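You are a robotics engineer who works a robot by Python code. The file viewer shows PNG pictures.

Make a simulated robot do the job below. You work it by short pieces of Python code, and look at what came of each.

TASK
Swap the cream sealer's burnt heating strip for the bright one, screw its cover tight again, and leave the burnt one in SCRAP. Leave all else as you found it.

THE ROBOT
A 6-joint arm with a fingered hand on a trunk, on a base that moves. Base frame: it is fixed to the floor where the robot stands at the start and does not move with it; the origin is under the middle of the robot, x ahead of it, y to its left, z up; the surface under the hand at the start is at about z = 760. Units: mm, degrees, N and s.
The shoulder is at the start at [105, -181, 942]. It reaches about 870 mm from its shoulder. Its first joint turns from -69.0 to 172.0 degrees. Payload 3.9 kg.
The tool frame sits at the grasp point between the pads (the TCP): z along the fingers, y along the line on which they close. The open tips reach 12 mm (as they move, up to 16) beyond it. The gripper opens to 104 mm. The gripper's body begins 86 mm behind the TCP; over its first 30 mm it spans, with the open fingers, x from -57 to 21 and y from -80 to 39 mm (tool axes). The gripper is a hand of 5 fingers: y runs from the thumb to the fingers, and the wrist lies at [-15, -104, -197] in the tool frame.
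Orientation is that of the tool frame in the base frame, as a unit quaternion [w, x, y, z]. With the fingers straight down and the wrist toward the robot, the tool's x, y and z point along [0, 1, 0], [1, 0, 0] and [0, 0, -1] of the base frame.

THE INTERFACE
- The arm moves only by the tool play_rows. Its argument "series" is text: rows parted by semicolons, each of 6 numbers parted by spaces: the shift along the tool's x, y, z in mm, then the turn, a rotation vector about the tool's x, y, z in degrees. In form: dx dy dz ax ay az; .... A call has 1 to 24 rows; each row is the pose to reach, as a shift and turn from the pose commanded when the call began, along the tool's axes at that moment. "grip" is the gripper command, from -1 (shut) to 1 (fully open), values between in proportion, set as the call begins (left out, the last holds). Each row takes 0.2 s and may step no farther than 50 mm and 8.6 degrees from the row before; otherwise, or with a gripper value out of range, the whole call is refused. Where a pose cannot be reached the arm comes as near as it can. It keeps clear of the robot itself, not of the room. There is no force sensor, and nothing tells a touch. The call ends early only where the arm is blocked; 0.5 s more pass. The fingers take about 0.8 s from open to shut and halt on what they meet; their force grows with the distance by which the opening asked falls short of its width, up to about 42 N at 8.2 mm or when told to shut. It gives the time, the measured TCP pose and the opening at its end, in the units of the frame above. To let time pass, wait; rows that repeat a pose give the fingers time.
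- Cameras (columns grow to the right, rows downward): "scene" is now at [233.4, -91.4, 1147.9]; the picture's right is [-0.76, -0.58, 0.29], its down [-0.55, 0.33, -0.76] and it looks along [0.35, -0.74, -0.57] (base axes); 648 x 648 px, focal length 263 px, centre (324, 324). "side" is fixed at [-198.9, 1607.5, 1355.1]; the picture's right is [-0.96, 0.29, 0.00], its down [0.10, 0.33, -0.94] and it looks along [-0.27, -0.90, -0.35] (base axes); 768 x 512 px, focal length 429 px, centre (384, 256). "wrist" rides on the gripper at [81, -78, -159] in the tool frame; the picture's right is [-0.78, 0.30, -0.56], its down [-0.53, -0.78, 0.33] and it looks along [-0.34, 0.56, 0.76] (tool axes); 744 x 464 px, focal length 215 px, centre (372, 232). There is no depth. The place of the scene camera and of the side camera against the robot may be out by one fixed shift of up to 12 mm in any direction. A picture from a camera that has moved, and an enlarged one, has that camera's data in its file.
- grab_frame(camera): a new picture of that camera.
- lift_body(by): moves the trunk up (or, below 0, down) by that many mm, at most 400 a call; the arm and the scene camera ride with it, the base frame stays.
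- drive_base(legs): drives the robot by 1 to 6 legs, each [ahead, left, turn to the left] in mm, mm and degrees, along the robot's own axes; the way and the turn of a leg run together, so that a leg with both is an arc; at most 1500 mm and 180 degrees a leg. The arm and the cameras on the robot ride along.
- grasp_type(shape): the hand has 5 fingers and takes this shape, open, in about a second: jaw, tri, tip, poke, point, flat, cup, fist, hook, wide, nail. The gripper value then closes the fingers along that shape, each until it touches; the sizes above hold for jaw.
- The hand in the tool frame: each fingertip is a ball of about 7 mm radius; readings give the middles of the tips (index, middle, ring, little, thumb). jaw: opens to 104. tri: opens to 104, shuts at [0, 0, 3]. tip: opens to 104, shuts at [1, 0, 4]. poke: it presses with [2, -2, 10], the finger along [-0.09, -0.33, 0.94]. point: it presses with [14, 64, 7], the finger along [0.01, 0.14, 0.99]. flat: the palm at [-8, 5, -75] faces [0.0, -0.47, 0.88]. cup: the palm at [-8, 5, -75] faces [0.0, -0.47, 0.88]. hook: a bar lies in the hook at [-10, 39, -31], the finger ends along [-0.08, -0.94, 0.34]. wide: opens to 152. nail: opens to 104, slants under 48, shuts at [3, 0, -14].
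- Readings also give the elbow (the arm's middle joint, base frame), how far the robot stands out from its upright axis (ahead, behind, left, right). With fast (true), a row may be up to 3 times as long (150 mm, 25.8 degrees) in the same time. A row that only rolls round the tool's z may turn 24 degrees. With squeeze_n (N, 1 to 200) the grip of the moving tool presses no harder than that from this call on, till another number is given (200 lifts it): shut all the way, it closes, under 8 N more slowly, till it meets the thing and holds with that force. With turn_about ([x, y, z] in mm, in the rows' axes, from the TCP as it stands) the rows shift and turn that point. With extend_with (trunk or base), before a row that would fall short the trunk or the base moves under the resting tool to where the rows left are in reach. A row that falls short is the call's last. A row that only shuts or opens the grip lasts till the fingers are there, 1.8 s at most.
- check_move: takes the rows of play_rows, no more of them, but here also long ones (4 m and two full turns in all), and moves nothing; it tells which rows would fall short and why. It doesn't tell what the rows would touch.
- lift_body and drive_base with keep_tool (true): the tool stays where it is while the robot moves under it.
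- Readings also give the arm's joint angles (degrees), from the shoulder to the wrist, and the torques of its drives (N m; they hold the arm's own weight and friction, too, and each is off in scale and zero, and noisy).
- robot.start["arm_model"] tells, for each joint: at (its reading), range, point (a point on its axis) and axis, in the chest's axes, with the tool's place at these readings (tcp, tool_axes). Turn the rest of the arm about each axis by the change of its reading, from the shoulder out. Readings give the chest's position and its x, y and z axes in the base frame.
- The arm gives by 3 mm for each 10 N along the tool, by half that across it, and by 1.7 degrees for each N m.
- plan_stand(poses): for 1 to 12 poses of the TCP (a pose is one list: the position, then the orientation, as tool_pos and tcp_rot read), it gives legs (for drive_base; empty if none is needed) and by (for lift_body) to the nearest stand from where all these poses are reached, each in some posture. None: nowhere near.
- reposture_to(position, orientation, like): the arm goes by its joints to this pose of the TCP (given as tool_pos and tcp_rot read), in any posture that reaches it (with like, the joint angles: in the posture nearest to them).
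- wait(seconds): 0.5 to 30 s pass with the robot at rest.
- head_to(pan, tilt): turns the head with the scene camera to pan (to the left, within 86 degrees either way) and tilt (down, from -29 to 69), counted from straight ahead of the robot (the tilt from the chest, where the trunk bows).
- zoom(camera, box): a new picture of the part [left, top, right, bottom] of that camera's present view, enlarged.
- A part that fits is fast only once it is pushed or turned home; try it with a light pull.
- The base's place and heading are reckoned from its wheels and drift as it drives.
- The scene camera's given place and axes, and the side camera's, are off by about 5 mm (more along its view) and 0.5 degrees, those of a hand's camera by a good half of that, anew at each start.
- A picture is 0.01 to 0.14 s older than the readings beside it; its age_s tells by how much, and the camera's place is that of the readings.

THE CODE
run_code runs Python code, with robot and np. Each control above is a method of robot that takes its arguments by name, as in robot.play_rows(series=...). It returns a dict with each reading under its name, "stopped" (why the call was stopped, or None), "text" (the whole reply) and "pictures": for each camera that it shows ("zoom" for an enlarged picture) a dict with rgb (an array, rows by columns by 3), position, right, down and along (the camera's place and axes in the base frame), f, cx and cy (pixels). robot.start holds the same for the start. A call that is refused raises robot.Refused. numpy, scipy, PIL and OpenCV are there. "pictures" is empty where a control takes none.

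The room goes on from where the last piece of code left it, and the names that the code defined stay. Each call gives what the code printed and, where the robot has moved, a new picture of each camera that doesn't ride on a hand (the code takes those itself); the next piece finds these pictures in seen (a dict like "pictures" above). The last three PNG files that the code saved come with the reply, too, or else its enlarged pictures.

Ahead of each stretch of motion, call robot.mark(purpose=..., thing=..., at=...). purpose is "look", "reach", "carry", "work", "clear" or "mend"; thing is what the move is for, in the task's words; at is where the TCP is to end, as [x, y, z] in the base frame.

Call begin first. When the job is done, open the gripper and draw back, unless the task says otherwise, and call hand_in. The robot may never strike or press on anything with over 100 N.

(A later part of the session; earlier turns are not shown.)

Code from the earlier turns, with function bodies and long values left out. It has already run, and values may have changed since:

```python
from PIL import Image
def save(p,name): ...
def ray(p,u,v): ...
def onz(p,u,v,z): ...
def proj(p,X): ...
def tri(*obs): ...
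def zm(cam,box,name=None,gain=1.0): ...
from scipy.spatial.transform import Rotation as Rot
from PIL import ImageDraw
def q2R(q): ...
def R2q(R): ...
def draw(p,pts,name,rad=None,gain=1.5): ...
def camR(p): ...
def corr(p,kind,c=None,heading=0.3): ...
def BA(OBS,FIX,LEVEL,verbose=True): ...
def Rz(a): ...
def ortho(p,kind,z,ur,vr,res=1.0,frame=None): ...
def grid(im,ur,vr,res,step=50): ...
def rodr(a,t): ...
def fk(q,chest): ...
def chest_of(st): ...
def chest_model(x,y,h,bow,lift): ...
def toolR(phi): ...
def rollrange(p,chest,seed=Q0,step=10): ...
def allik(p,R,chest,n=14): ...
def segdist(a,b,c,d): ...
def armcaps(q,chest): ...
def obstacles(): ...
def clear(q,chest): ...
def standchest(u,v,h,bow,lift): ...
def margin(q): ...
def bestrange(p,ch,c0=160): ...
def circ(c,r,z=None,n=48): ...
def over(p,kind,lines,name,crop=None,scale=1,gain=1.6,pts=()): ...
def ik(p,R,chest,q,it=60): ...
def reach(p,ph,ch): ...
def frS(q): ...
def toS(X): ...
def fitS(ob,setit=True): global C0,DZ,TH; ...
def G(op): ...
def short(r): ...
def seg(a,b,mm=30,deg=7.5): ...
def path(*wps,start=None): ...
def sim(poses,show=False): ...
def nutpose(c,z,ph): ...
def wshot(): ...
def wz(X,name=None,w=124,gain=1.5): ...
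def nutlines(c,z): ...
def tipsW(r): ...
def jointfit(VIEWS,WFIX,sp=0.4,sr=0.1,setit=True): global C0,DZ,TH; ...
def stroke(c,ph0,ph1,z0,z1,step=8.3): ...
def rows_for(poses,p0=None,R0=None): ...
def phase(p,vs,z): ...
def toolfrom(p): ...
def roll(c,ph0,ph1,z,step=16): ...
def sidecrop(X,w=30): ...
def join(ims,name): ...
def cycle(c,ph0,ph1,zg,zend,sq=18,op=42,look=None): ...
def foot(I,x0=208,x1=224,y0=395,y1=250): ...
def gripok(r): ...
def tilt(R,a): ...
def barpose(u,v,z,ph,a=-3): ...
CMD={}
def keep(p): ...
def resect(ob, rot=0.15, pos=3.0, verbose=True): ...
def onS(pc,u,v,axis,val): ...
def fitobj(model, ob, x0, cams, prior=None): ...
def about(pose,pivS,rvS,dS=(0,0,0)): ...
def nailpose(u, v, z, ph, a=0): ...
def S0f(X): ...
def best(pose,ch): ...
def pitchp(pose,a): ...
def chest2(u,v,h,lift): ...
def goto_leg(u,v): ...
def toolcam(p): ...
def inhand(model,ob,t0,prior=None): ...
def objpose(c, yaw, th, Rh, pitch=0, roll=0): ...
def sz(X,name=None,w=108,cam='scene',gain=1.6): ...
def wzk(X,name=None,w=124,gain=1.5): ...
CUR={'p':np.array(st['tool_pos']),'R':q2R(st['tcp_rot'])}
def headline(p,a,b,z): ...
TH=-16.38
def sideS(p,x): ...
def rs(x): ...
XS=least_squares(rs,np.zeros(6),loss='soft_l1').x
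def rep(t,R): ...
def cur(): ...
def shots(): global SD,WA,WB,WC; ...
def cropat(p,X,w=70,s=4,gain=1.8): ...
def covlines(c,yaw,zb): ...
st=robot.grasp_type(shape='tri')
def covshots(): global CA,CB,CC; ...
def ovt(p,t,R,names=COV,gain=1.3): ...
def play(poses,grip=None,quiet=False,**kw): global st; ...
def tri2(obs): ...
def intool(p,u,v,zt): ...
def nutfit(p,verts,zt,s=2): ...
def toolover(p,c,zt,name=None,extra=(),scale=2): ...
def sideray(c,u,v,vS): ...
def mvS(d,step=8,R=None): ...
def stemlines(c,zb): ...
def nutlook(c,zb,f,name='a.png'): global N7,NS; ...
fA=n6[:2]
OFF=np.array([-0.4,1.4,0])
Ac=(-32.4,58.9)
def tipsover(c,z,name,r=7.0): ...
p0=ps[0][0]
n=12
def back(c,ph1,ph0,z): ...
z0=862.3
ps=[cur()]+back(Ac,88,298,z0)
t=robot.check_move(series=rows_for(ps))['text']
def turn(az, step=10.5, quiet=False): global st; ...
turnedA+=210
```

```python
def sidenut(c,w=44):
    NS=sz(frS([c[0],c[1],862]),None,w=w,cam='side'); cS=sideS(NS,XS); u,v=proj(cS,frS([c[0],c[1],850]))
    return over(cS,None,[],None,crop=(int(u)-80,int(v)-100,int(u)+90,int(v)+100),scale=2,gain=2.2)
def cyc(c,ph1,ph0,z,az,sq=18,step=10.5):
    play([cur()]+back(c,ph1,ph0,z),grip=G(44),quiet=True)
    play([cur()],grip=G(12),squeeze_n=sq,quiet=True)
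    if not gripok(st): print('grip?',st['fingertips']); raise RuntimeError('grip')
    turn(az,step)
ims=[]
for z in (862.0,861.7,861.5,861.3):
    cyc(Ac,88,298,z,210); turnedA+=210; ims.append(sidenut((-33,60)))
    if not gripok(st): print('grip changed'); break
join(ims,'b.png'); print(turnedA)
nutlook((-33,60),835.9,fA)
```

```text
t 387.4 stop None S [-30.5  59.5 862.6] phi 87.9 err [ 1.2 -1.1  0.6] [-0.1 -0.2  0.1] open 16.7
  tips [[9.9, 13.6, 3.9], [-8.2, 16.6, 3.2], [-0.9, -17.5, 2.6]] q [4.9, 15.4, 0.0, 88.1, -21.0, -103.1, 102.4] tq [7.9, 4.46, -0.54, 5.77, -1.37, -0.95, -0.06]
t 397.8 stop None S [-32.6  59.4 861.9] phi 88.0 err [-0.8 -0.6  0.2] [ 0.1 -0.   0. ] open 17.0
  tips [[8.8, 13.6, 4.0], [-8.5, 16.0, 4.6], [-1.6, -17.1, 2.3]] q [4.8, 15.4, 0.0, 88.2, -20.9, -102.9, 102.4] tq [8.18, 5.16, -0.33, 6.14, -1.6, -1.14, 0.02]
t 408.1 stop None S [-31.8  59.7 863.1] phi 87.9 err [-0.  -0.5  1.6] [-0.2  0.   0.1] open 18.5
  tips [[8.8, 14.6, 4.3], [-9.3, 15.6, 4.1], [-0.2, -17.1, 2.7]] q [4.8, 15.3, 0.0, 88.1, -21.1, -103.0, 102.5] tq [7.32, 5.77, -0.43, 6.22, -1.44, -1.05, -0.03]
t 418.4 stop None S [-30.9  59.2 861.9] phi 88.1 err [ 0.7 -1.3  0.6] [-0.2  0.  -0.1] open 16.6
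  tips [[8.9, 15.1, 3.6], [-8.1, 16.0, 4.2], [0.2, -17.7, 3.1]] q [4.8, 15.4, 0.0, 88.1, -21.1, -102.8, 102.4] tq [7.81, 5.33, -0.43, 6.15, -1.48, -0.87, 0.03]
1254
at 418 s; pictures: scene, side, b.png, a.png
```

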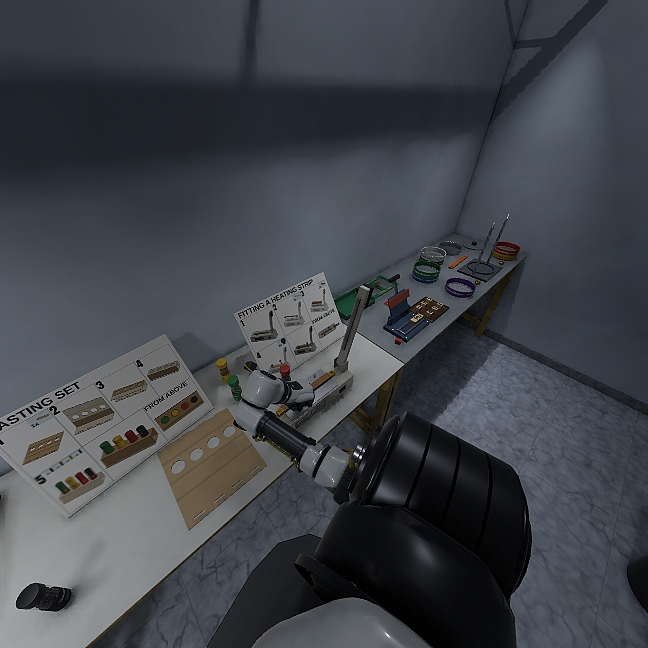

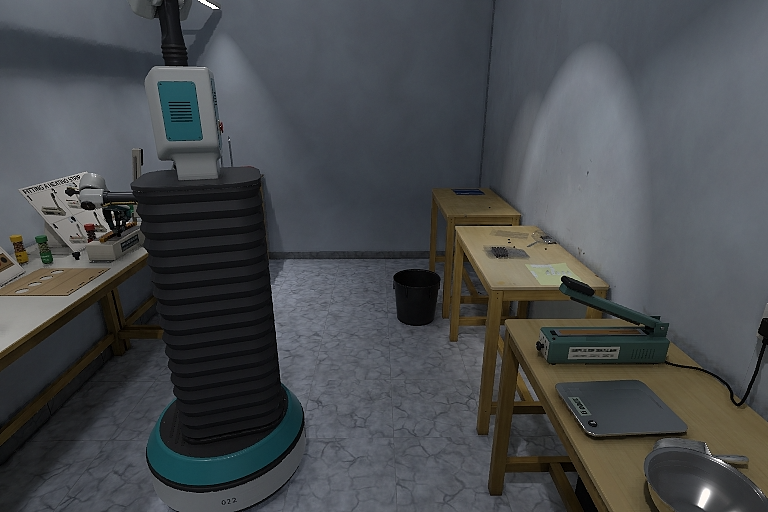

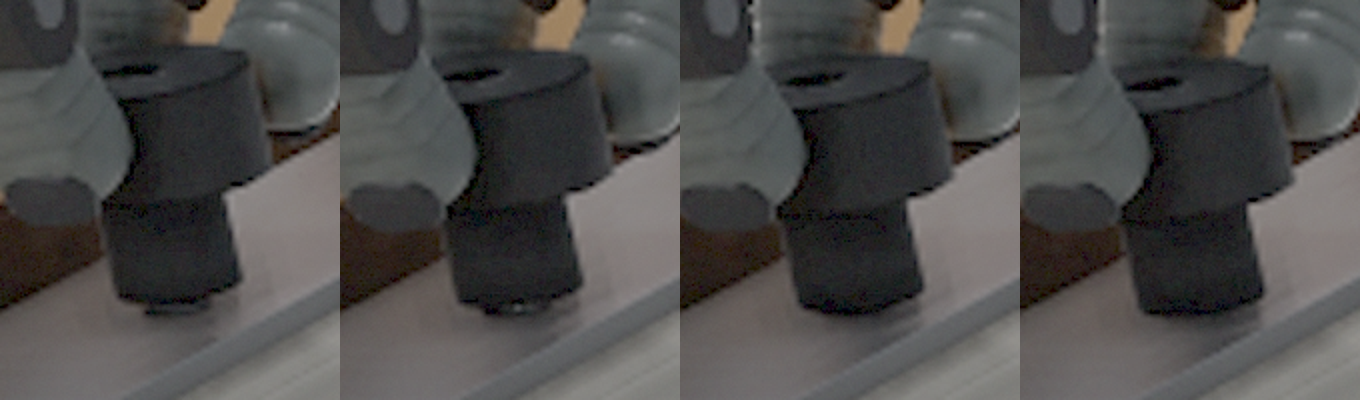

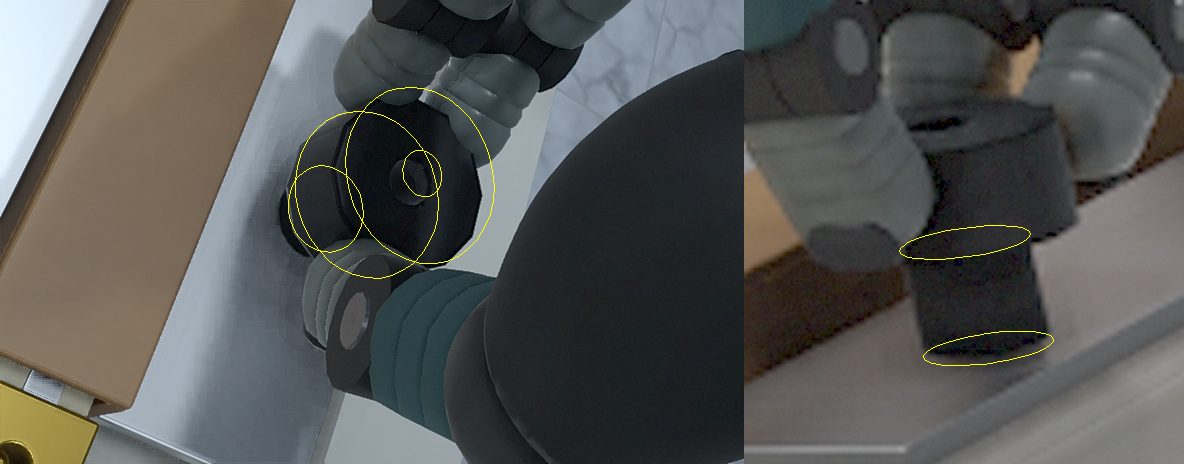

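```python
def nutzoom():
    p=keep(zm('wrist',[300,240,424,317])); im=np.asarray(p['rgb']).astype(float)
    return p,Image.fromarray((255*(im/255)**(1/2.4)).clip(0,255).astype(np.uint8)).crop((260,70,520,300)).resize((520,460),Image.BICUBIC)
play([cur()]+back(Ac,88,298,861.2),grip=G(44),quiet=True)
play([cur()],grip=G(12),squeeze_n=22); assert gripok(st)
pa,Ia=nutzoom()
turn(165); turnedA+=165
pb,Ib=nutzoom()
join([Ia,Ib,sidenut((-33,60))],'a.png'); print(turnedA)
```

```text
t 424.2 stop None S [-32.6  57.6 861.4] phi 298.0 err [-0.4  0.2  0.2] [-0.2 -0.1  0. ] open 16.7
  tips [[9.6, 14.1, 4.4], [-9.3, 15.6, 3.5], [0.6, -15.5, 1.8]] q [15.6, 40.8, 0.0, 69.5, 73.2, -104.6, -110.6] tq [10.86, 13.88, -0.66, 5.25, -0.65, -0.32, 0.16]
t 427.9 stop None S [-33.5  60.1 862. ] phi 133.2 err [-0.5  0.   0.8] [-0.1  0.1 -0.2] open 15.6
  tips [[10.1, 14.7, 4.2], [-9.3, 15.2, 4.2], [1.3, -15.5, 1.5]] q [-11.1, 23.3, 0.0, 102.9, -12.2, -77.5, 71.7] tq [4.83, 7.15, -0.56, 6.96, -1.63, -0.38, 0.01]
1419
at 428 s; pictures: scene, side, a.png
```

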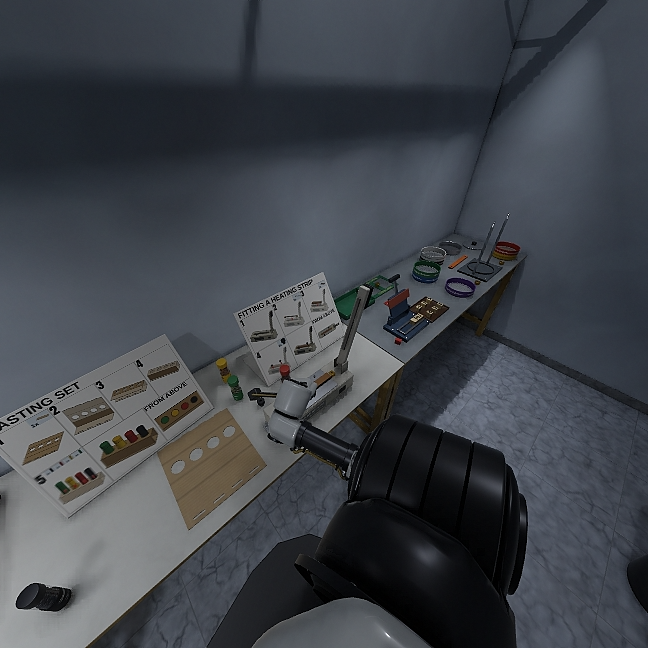

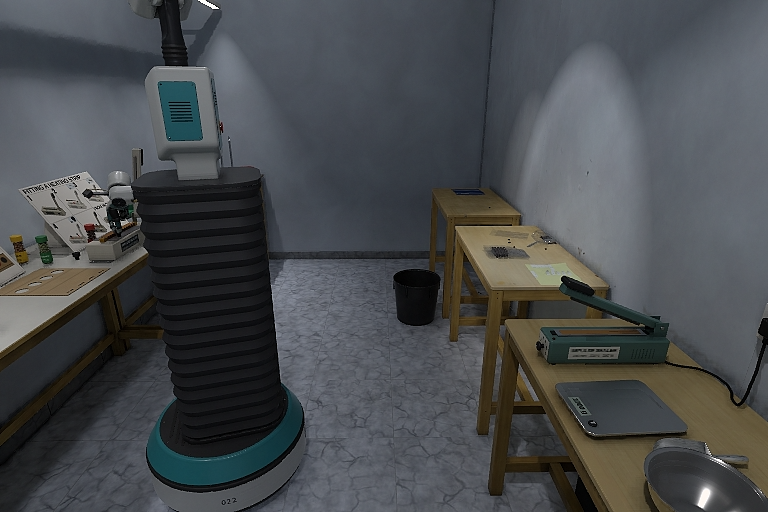

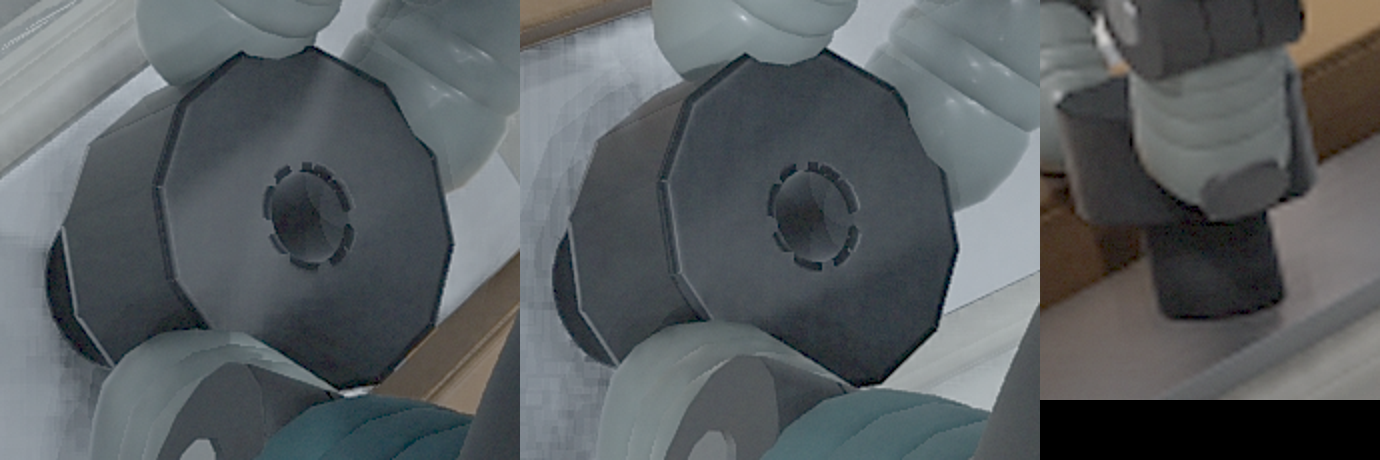

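```python
turn(25,step=6.3); turnedA+=25
pc_,Ic=nutzoom()
join([Ib,Ic,sidenut((-33,60))],'a.png'); print(turnedA)
```

```text
t 429.1 stop None S [-33.2  60.3 861.9] phi 107.9 err [-0.8  0.1  0.7] [ 0.1 -0.1  0.1] open 16.2
  tips [[10.1, 14.7, 4.2], [-9.3, 15.2, 4.2], [1.3, -15.5, 1.5]] q [-2.3, 17.4, 0.0, 95.6, -19.8, -92.3, 88.1] tq [6.86, 5.39, -0.69, 6.83, -1.43, -0.78, -0.03]
1444
at 429 s; pictures: scene, side, a.png
```

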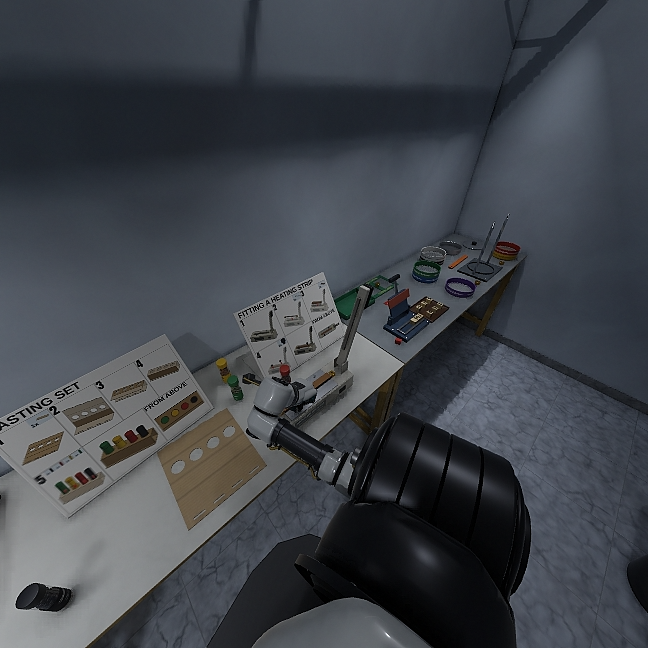

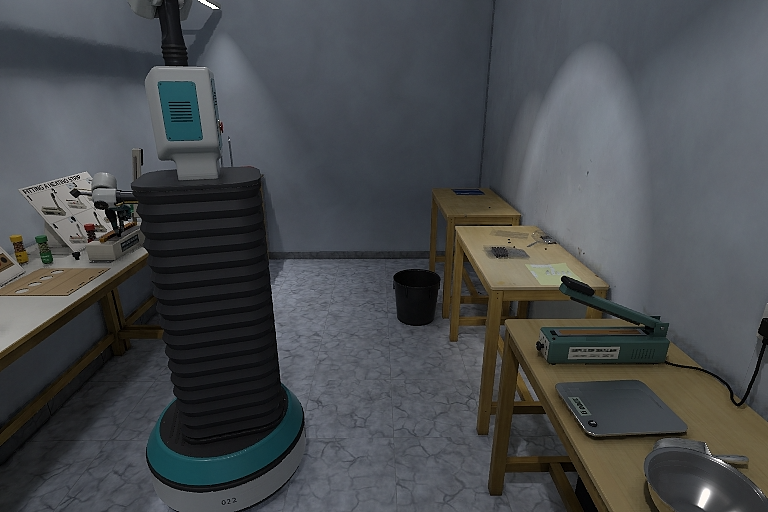

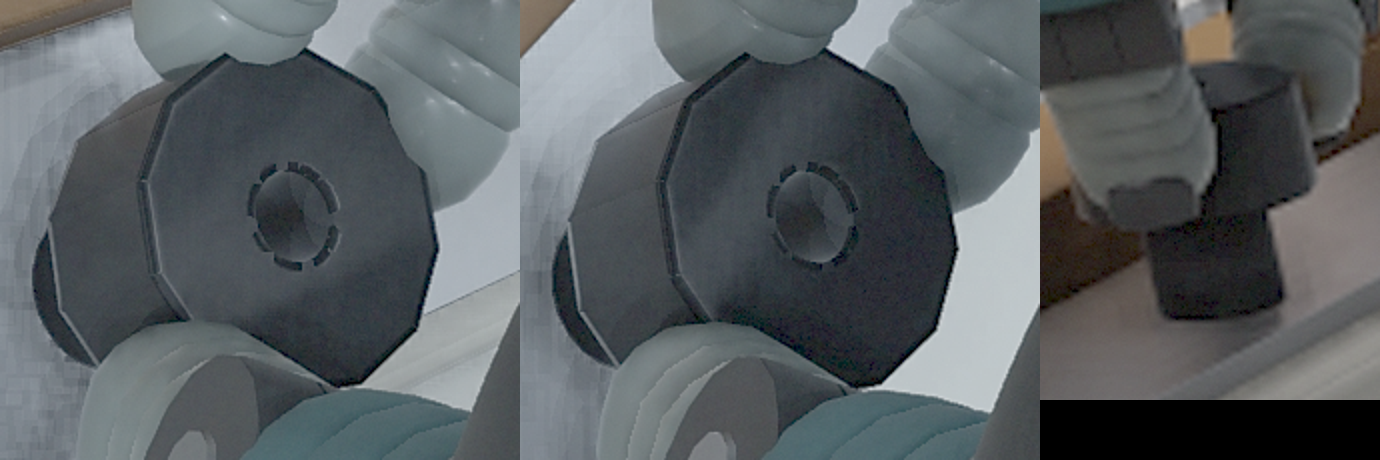

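```python
turn(20,step=6.7); turnedA+=20
pd_,Id=nutzoom()
join([Ic,Id,sidenut((-33,60))],'a.png'); print(turnedA)
```

```text
t 430.3 stop None S [-31.6  58.6 863.1] phi 88.2 err [-0.1 -1.7  1.9] [-0.3  0.3 -0.2] open 15.7
  tips [[8.4, 14.0, 3.9], [-10.3, 14.5, 5.2], [-0.1, -16.3, 2.2]] q [4.7, 15.2, 0.0, 88.1, -21.4, -102.5, 102.4] tq [7.65, 4.33, -0.49, 6.84, -1.22, -1.02, 0.0]
1464
at 430 s; pictures: scene, side, a.png
```

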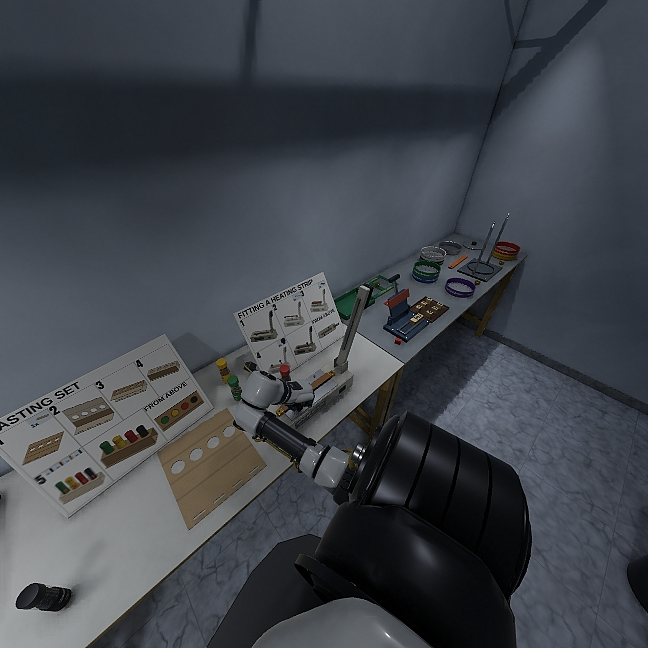

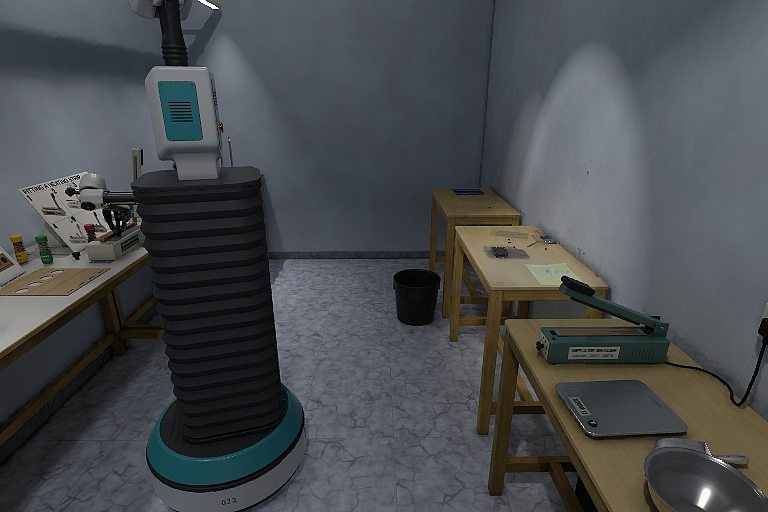

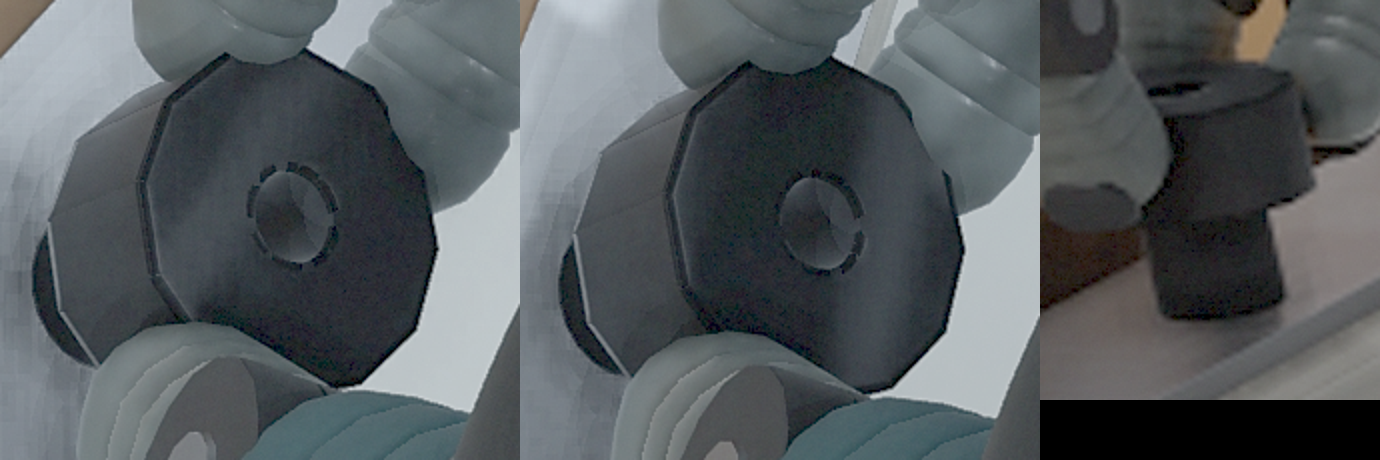

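```python
play([cur()]+back(Ac,88,178,860.8),grip=G(44),quiet=True)
play([cur()],grip=G(12),squeeze_n=22); assert gripok(st)
pa,Ia=nutzoom()
turn(22,step=5.5)
pb,Ib=nutzoom()
join([Ia,Ib,sidenut((-33,60))],'a.png')
```

```text
t 435.1 stop None S [-34.3  58.  861.1] phi 178.1 err [-0.9 -1.2  0.3] [-0.1 -0.2 -0.1] open 18.7
  tips [[9.1, 15.1, 4.0], [-9.3, 16.3, 5.0], [-0.4, -16.1, 1.4]] q [-23.6, 41.2, 0.0, 107.1, 14.2, -48.9, 40.0] tq [2.5, 9.8, -0.63, 5.76, -0.9, 0.43, 0.11]
t 436.5 stop None S [-34.2  58.2 860.9] phi 156.2 err [-1.1 -1.4  0.1] [ 0.  -0.1 -0.2] open 17.3
  tips [[9.8, 15.2, 3.8], [-8.4, 15.8, 4.7], [-1.0, -16.6, 2.4]] q [-18.2, 31.7, 0.0, 106.3, -0.6, -62.9, 57.0] tq [2.7, 8.48, -0.83, 5.84, -0.99, -0.11, 0.07]
at 436 s; pictures: scene, side, a.png
```

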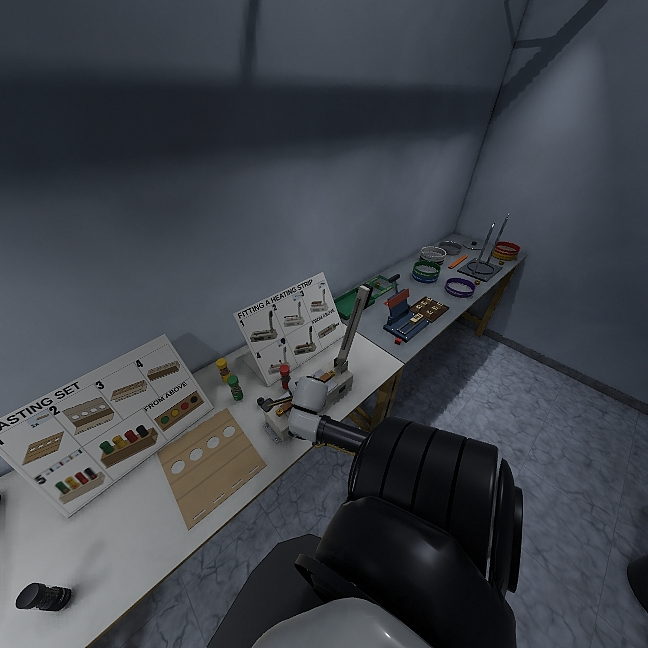

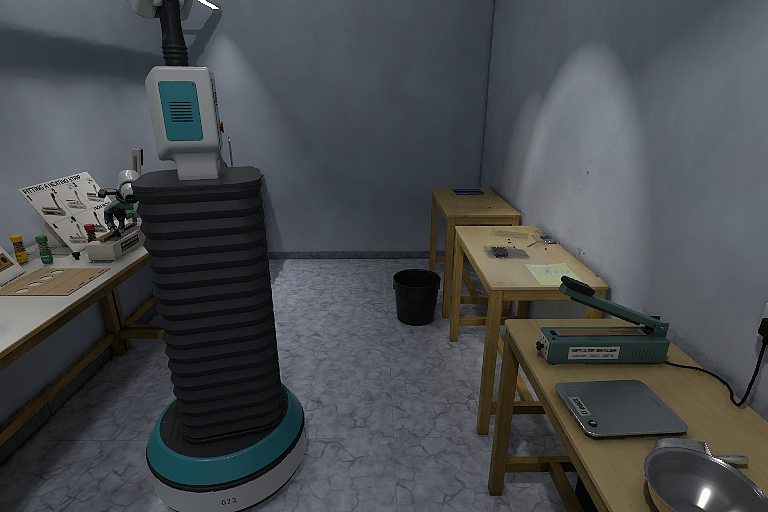

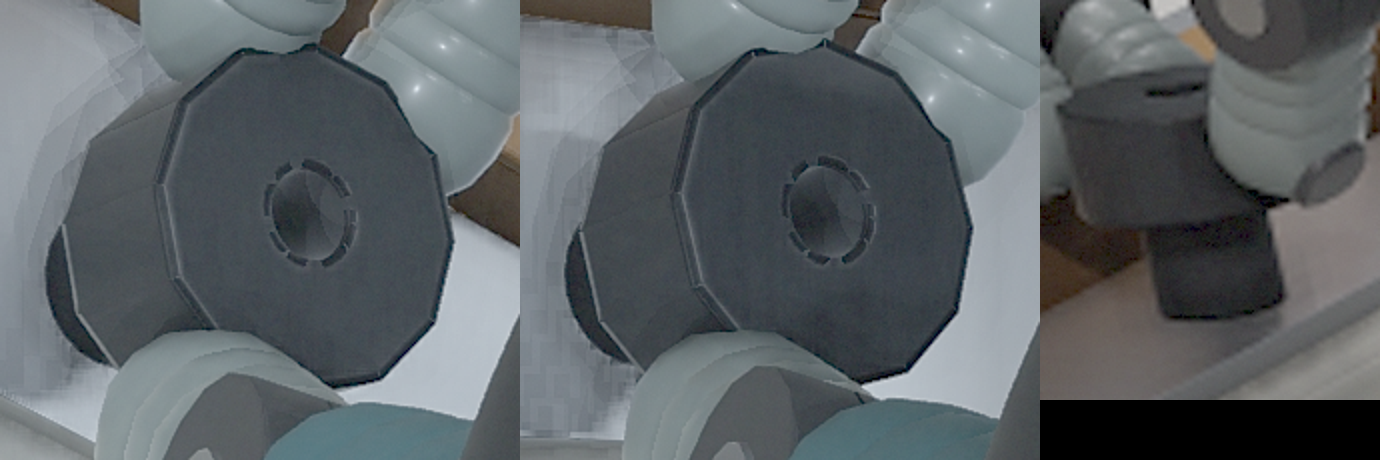

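```python
turn(22,step=5.5)
pc_,Ic=nutzoom()
join([Ib,Ic,sidenut((-33,60))],'a.png')
```

```text
t 437.6 stop None S [-32.9  59.9 860.5] phi 134.1 err [ 0.1 -0.3 -0.3] [-0.3 -0.3 -0.1] open 16.7
  tips [[9.8, 15.2, 3.8], [-8.4, 15.8, 4.7], [-1.0, -16.6, 2.4]] q [-11.2, 23.2, 0.0, 102.6, -12.3, -76.8, 70.9] tq [4.34, 6.63, -0.55, 5.85, -1.38, -0.47, 0.07]
at 438 s; pictures: scene, side, a.png
```

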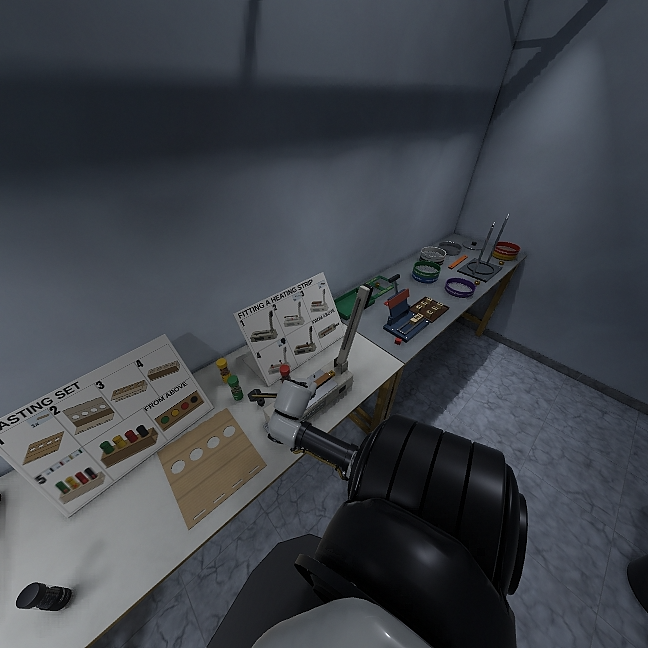

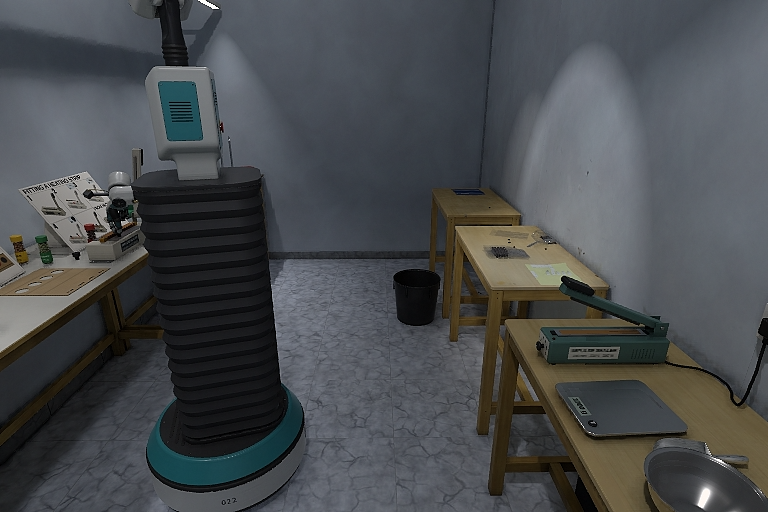

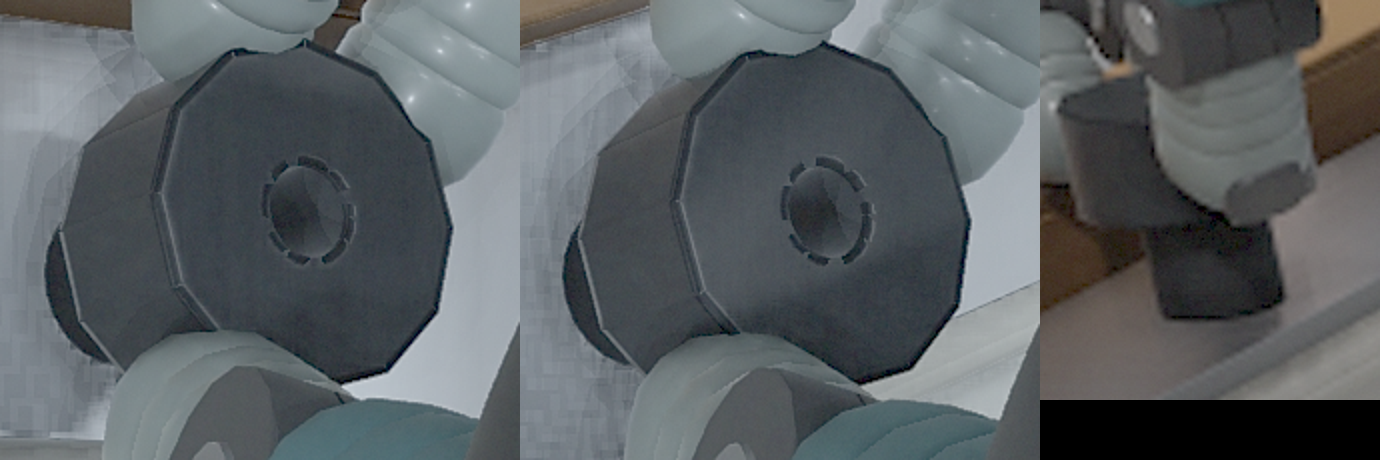

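```python
turn(22,step=5.5)
pd_,Id=nutzoom()
join([Ic,Id,sidenut((-33,60))],'a.png')
```

```text
t 439.4 stop None S [-32.8  59.9 860.5] phi 112.6 err [-0.4 -0.4 -0.3] [-0.   0.1 -0.6] open 16.8
  tips [[10.4, 13.6, 4.2], [-7.9, 15.6, 2.8], [-1.8, -15.8, 2.6]] q [-3.8, 18.0, 0.0, 96.7, -19.2, -89.4, 85.1] tq [6.95, 6.03, -0.52, 7.18, -1.44, -0.05, 0.16]
at 439 s; pictures: scene, side, a.png
```

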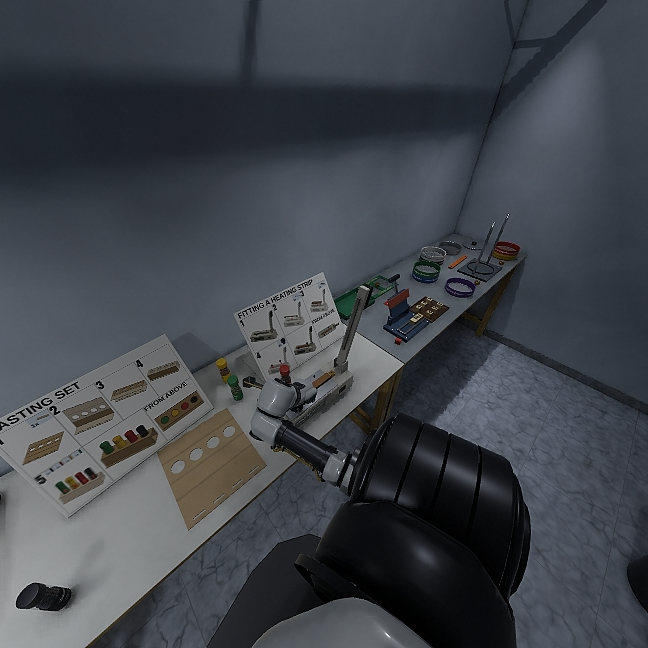

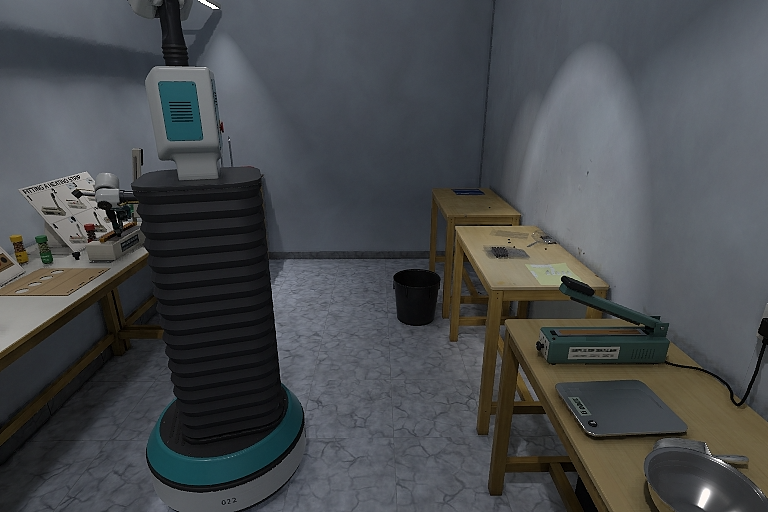

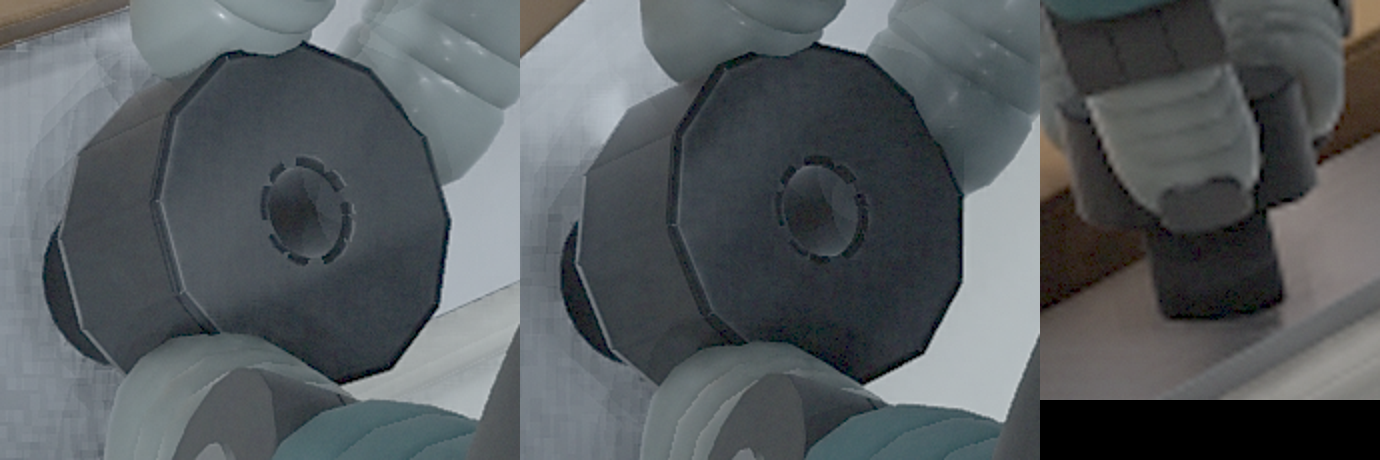

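```python
turn(14,step=4.7)
pe_,Ie=nutzoom()
join([Id,Ie,sidenut((-33,60))],'a.png')
```

```text
t 440.4 stop None S [-31.2  60.1 861.7] phi 98.7 err [ 0.9 -0.5  0.9] [-0.1  0.  -0.7] open 16.9
  tips [[10.6, 14.6, 3.8], [-7.3, 17.0, 4.0], [3.8, -16.2, 2.3]] q [1.2, 16.0, 0.0, 91.8, -21.3, -97.0, 94.5] tq [6.8, 5.72, -0.5, 5.85, -1.32, -1.2, 0.1]
at 440 s; pictures: scene, side, a.png
```

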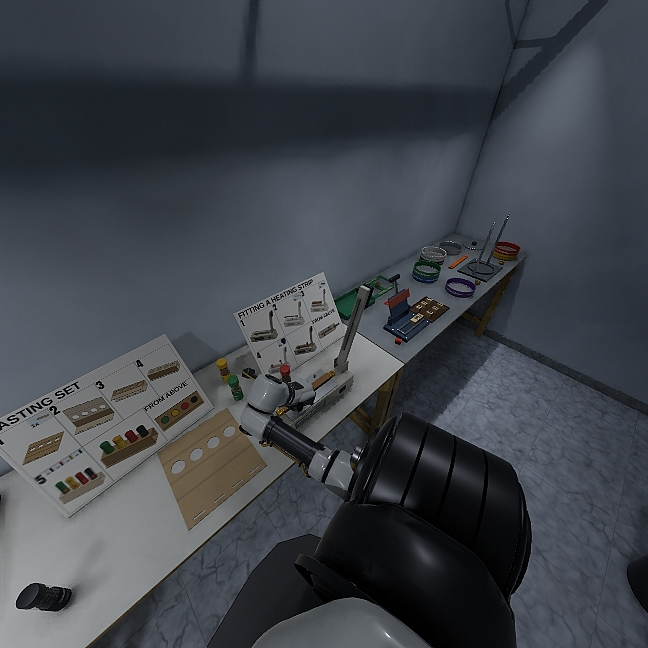

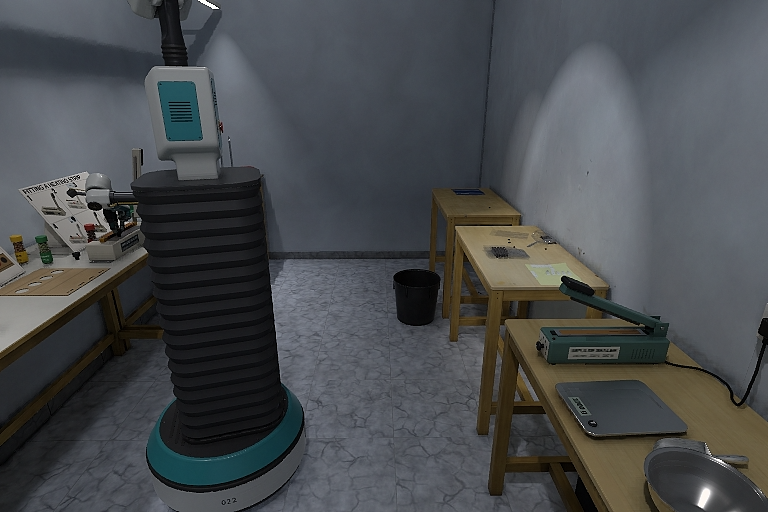

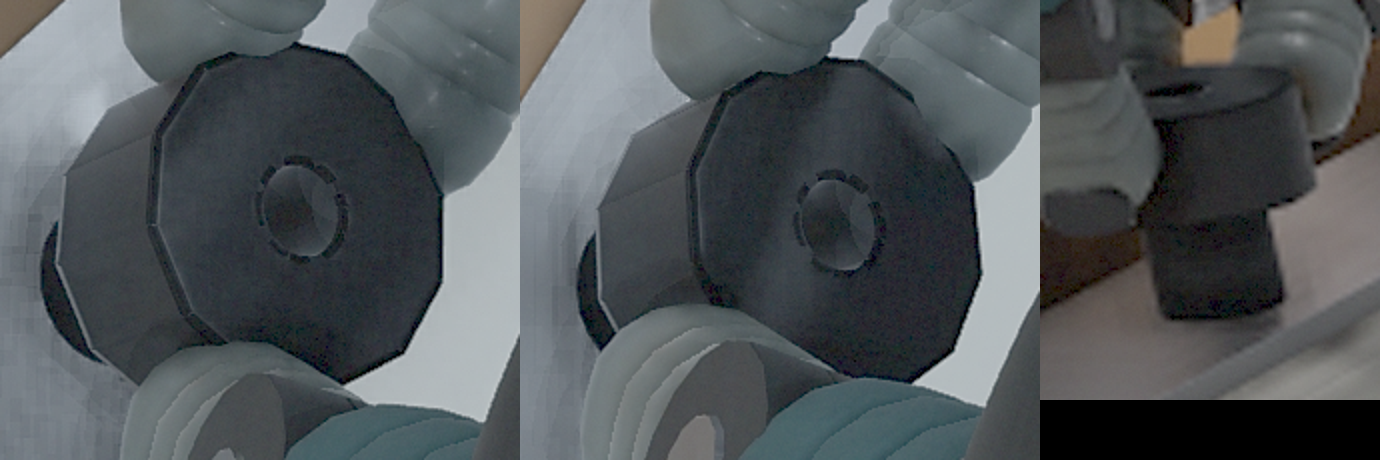

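```python
from scipy import ndimage as ndi
def phasefit(p,c0=(-0.3,1.5),zt=-1.8,show=None):
    g=np.log(np.asarray(p['rgb']).astype(float).mean(2)+3); g=ndi.gaussian_filter(g,0.8); ct=toolcam(p)
    R=np.stack([ct['right'],ct['down'],ct['along']],1)
    def pr(P):
        q=(P-ct['position'])@R; return np.stack([ct['cx']+ct['f']*q[:,0]/q[:,2],ct['cy']+ct['f']*q[:,1]/q[:,2]],1)
    th=np.radians(np.r_[np.arange(165,250,1.5),np.arange(-42,42,1.5)]); far=np.cos(th)<0
    def poly(x,dr,dz):
        a=(np.degrees(th)-x[2])%30-15; r=(x[3]+dr)/np.cos(np.radians(a))
        return np.stack([x[0]+r*np.cos(th),x[1]+r*np.sin(th),zt+np.where(far,0,dz)+0*th],1)
    def sc(x):
        a=pr(poly(x,-0.25,x[4])); b=pr(poly(x,0.25,x[4]))
        f=lambda U: ndi.map_coordinates(g,[U[:,1]-0.5,U[:,0]-0.5],order=1)
        return -np.mean(np.minimum(np.abs(f(b)-f(a)),0.8))
    from scipy.optimize import minimize
    best=None
    cands=sorted(((sc([c0[0]+dx,c0[1]+dy,ph,12.5,14]),dx,dy,ph) for dx in np.arange(-2.4,2.5,0.3) for dy in np.arange(-2.4,2.5,0.6) for ph in range(0,30,5)))[:8]
    for _,dx,dy,ph in cands:
        x0=np.array([c0[0]+dx,c0[1]+dy,ph,12.5,14]); s=minimize(sc,x0,method='Nelder-Mead',options=dict(initial_simplex=np.vstack([x0,x0+np.diag([0.2,0.3,3,0.1,0.4])]),xatol=0.01,fatol=1e-4))
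        if best is None or s.fun<best.fun: best=s
    x=best.x; Rt=Rz(-TH)@q2R(CMD[id(p)][2]['tcp_rot']); d=Rt@np.array([np.cos(np.radians(x[2])),np.sin(np.radians(x[2])),0])
    ab=np.degrees(np.arctan2(d[1],d[0]))%30
    I=None
    if show:
        im=np.asarray(p['rgb']).astype(float); I=Image.fromarray((255*(im/255)**(1/2.4)).astype(np.uint8)); D=ImageDraw.Draw(I)
        for u,v in pr(poly(x,0,x[4])): D.point([u,v],fill=(255,255,0))
        I=I.crop((260,70,520,300))
    print('c',x[:2].round(2),'phase',round(x[2]%30,1),'r',x[3].round(2),'h',x[4].round(1),'score',round(-best.fun,2),'absolute mod 30',round(ab,1))
    return x,ab,I
join([phasefit(p,show=True)[2] for p in (pa,pb,pc_,pd_,pe_)],'a.png')
for p in (pa,pb,pc_,pd_,pe_):
    s_=CMD[id(p)]; print(np.round(Rot.from_matrix(s_[1].T@q2R(s_[2]['tcp_rot'])).as_rotvec(degrees=True),2))
```

```text
c [-0.5  1.7] phase 10.1 r 12.75 h 14.1 score 0.74 absolute mod 30 18.0
c [-0.4  2.3] phase 6.7 r 12.62 h 14.2 score 0.76 absolute mod 30 29.4
c [-0.4  2.1] phase 5.5 r 12.58 h 15.0 score 0.75 absolute mod 30 8.7
c [0.  2.2] phase 25.2 r 12.54 h 14.6 score 0.75 absolute mod 30 27.3
c [-1.6  2. ] phase 18.2 r 12.44 h 14.4 score 0.68 absolute mod 30 20.5
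[-0.1 -0.2 -0.1]
[ 0.1 -0.1 -0.2]
[-0.3 -0.3 -0.1]
[-0.   0.1 -0.6]
[-0.1  0.  -0.7]
at 440 s; pictures: a.png
```

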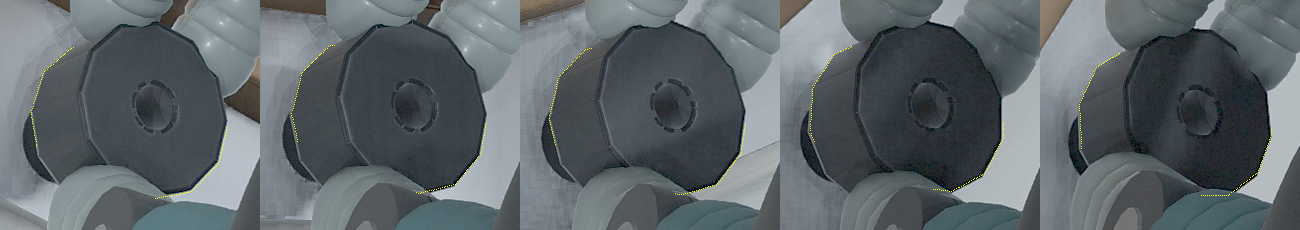

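```python
play([cur()]+back(Ac,98,158.5,861.6),grip=G(44),quiet=True)
p0_,I0=nutzoom(); phasefit(p0_)
play([cur()],grip=G(12),squeeze_n=25); assert gripok(st)
pa,Ia=nutzoom(); phasefit(pa)
turn(20,step=5)
pb,Ib=nutzoom(); phasefit(pb)
join([I0,Ia,Ib],'a.png')
```

```text
c [1.  3.1] phase 17.3 r 12.55 h 13.7 score 0.78 absolute mod 30 21.3
t 444.5 stop None S [-34.4  59.1 863.5] phi 158.5 err [-1.  -0.4  1.9] [-0.1 -0.2  0. ] open 19.8
  tips [[8.8, 16.0, 3.1], [-8.5, 17.2, 3.6], [0.5, -15.3, 1.8]] q [-19.0, 32.7, 0.0, 106.9, 0.7, -61.7, 55.5] tq [4.69, 8.05, -0.27, 7.39, -1.33, 0.41, 0.06]
c [0.9 2.2] phase 19.6 r 12.45 h 14.6 score 0.76 absolute mod 30 18.9
t 445.8 stop None S [-31.8  61.6 861.4] phi 138.9 err [ 1.8  1.1 -0.2] [ 0.   0.  -0.4] open 18.6
  tips [[9.0, 15.3, 3.3], [-8.7, 18.0, 4.2], [-5.3, -14.8, 0.4]] q [-12.6, 24.7, 0.0, 104.0, -10.0, -74.2, 67.8] tq [4.91, 8.32, -0.57, 6.3, -2.15, -0.73, 0.11]
c [-1.7  2.6] phase 27.5 r 12.49 h 14.1 score 0.71 absolute mod 30 21.4
at 446 s; pictures: scene, side, a.png
```

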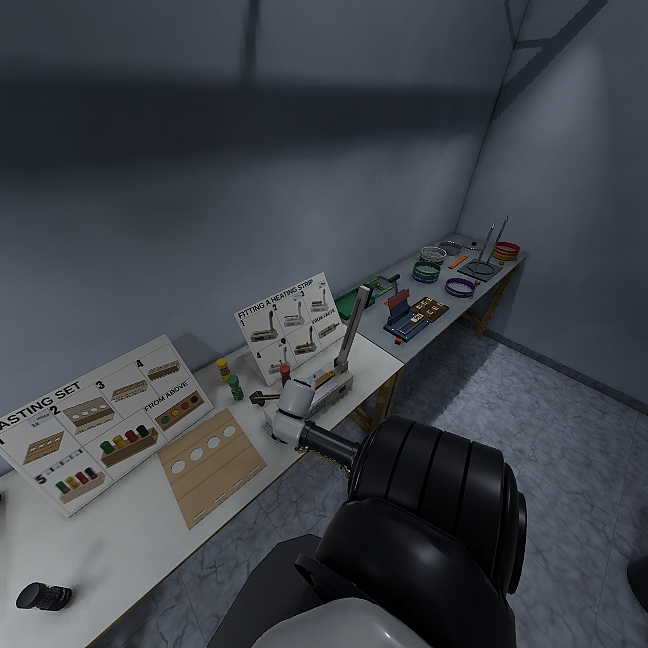

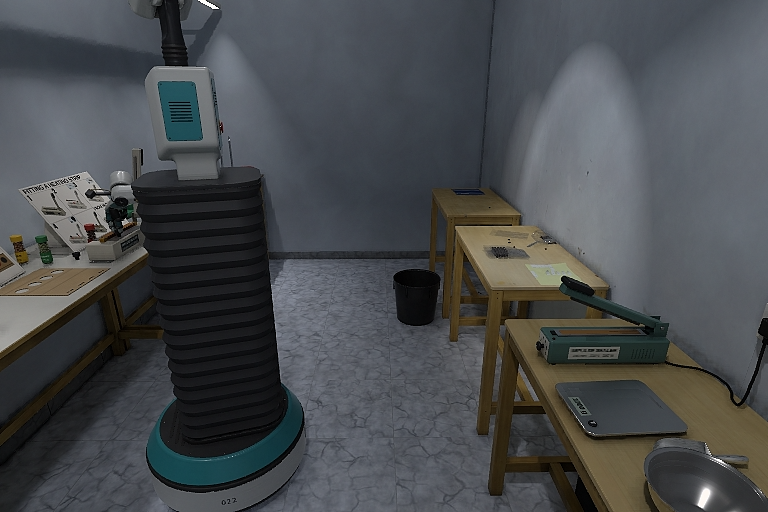

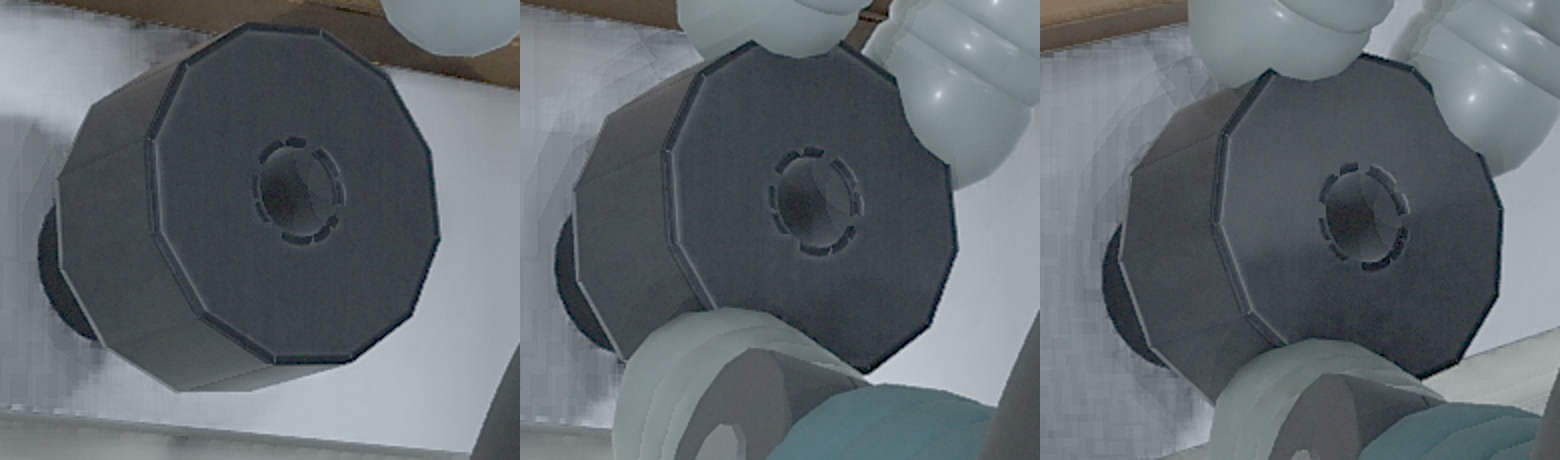

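```python
NBc=(112.3,120.6)
p1=(CUR['p']+[0,0,26],CUR['R'])
ps1=[cur()]+path(p1+(13,))
ps2=path(nutpose((55,102),890,145)+(45,),nutpose((108,120),862,150)+(35,),nutpose(NBc,812,150)+(26,),start=p1)
sim(ps1+ps2); t=robot.check_move(series=rows_for(ps1+ps2))['text']; print(t)
assert t.startswith('every row is in reach')
robot.mark(purpose='clear',thing='thumb nut',at=p1[0].tolist())
play(ps1,grip=G(42),quiet=True)
robot.mark(purpose='reach',thing='second thumb nut',at=nutpose(NBc,786,150)[0].tolist())
play(ps2)
N1=keep(zm('wrist',[300,240,424,317])); NS=sz(frS([111,120,800]),None,w=50,cam='side')
xB,_,_=phasefit(N1,c0=(0,1.5),zt=22.4)
toolover(N1,xB[:2],22.4,'a.png')
over(sideS(NS,XS),None,nutlines(NBc,789.8),'b.png',scale=1.5)
```

```text
clear (np.float64(90.19046913806622), 'hand', 'card1') margin 36 end q [ 17.   13.6   0.   63.5 -15.  -54.7  51. ]
every row is in reach
fingertips at the last pose, as now bent (base frame): [[499.0, -256.0, 809.0], [488.0, -271.0, 808.0], [461.0, -266.0, 878.0], [451.0, -273.0, 882.0], [468.0, -244.0, 811.0]]
t 450.1 stop None S [111.1 122.3 812.4] phi 149.9 err [0.  0.7 0.4] [0.4 0.  0.1] open 43.5
  tips [[8.0, 28.3, 3.7], [-9.7, 28.4, 3.3], [-0.7, -29.2, 2.6]] q [16.4, 13.5, 0.0, 65.3, -15.0, -56.1, 50.8] tq [11.85, 6.06, -0.55, 7.4, -1.18, 0.35, 0.07]
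c [-0.6  0.9] phase 17.7 r 12.62 h 13.5 score 0.77 absolute mod 30 12.2
at 450 s; pictures: scene, side, a.png, b.png
```

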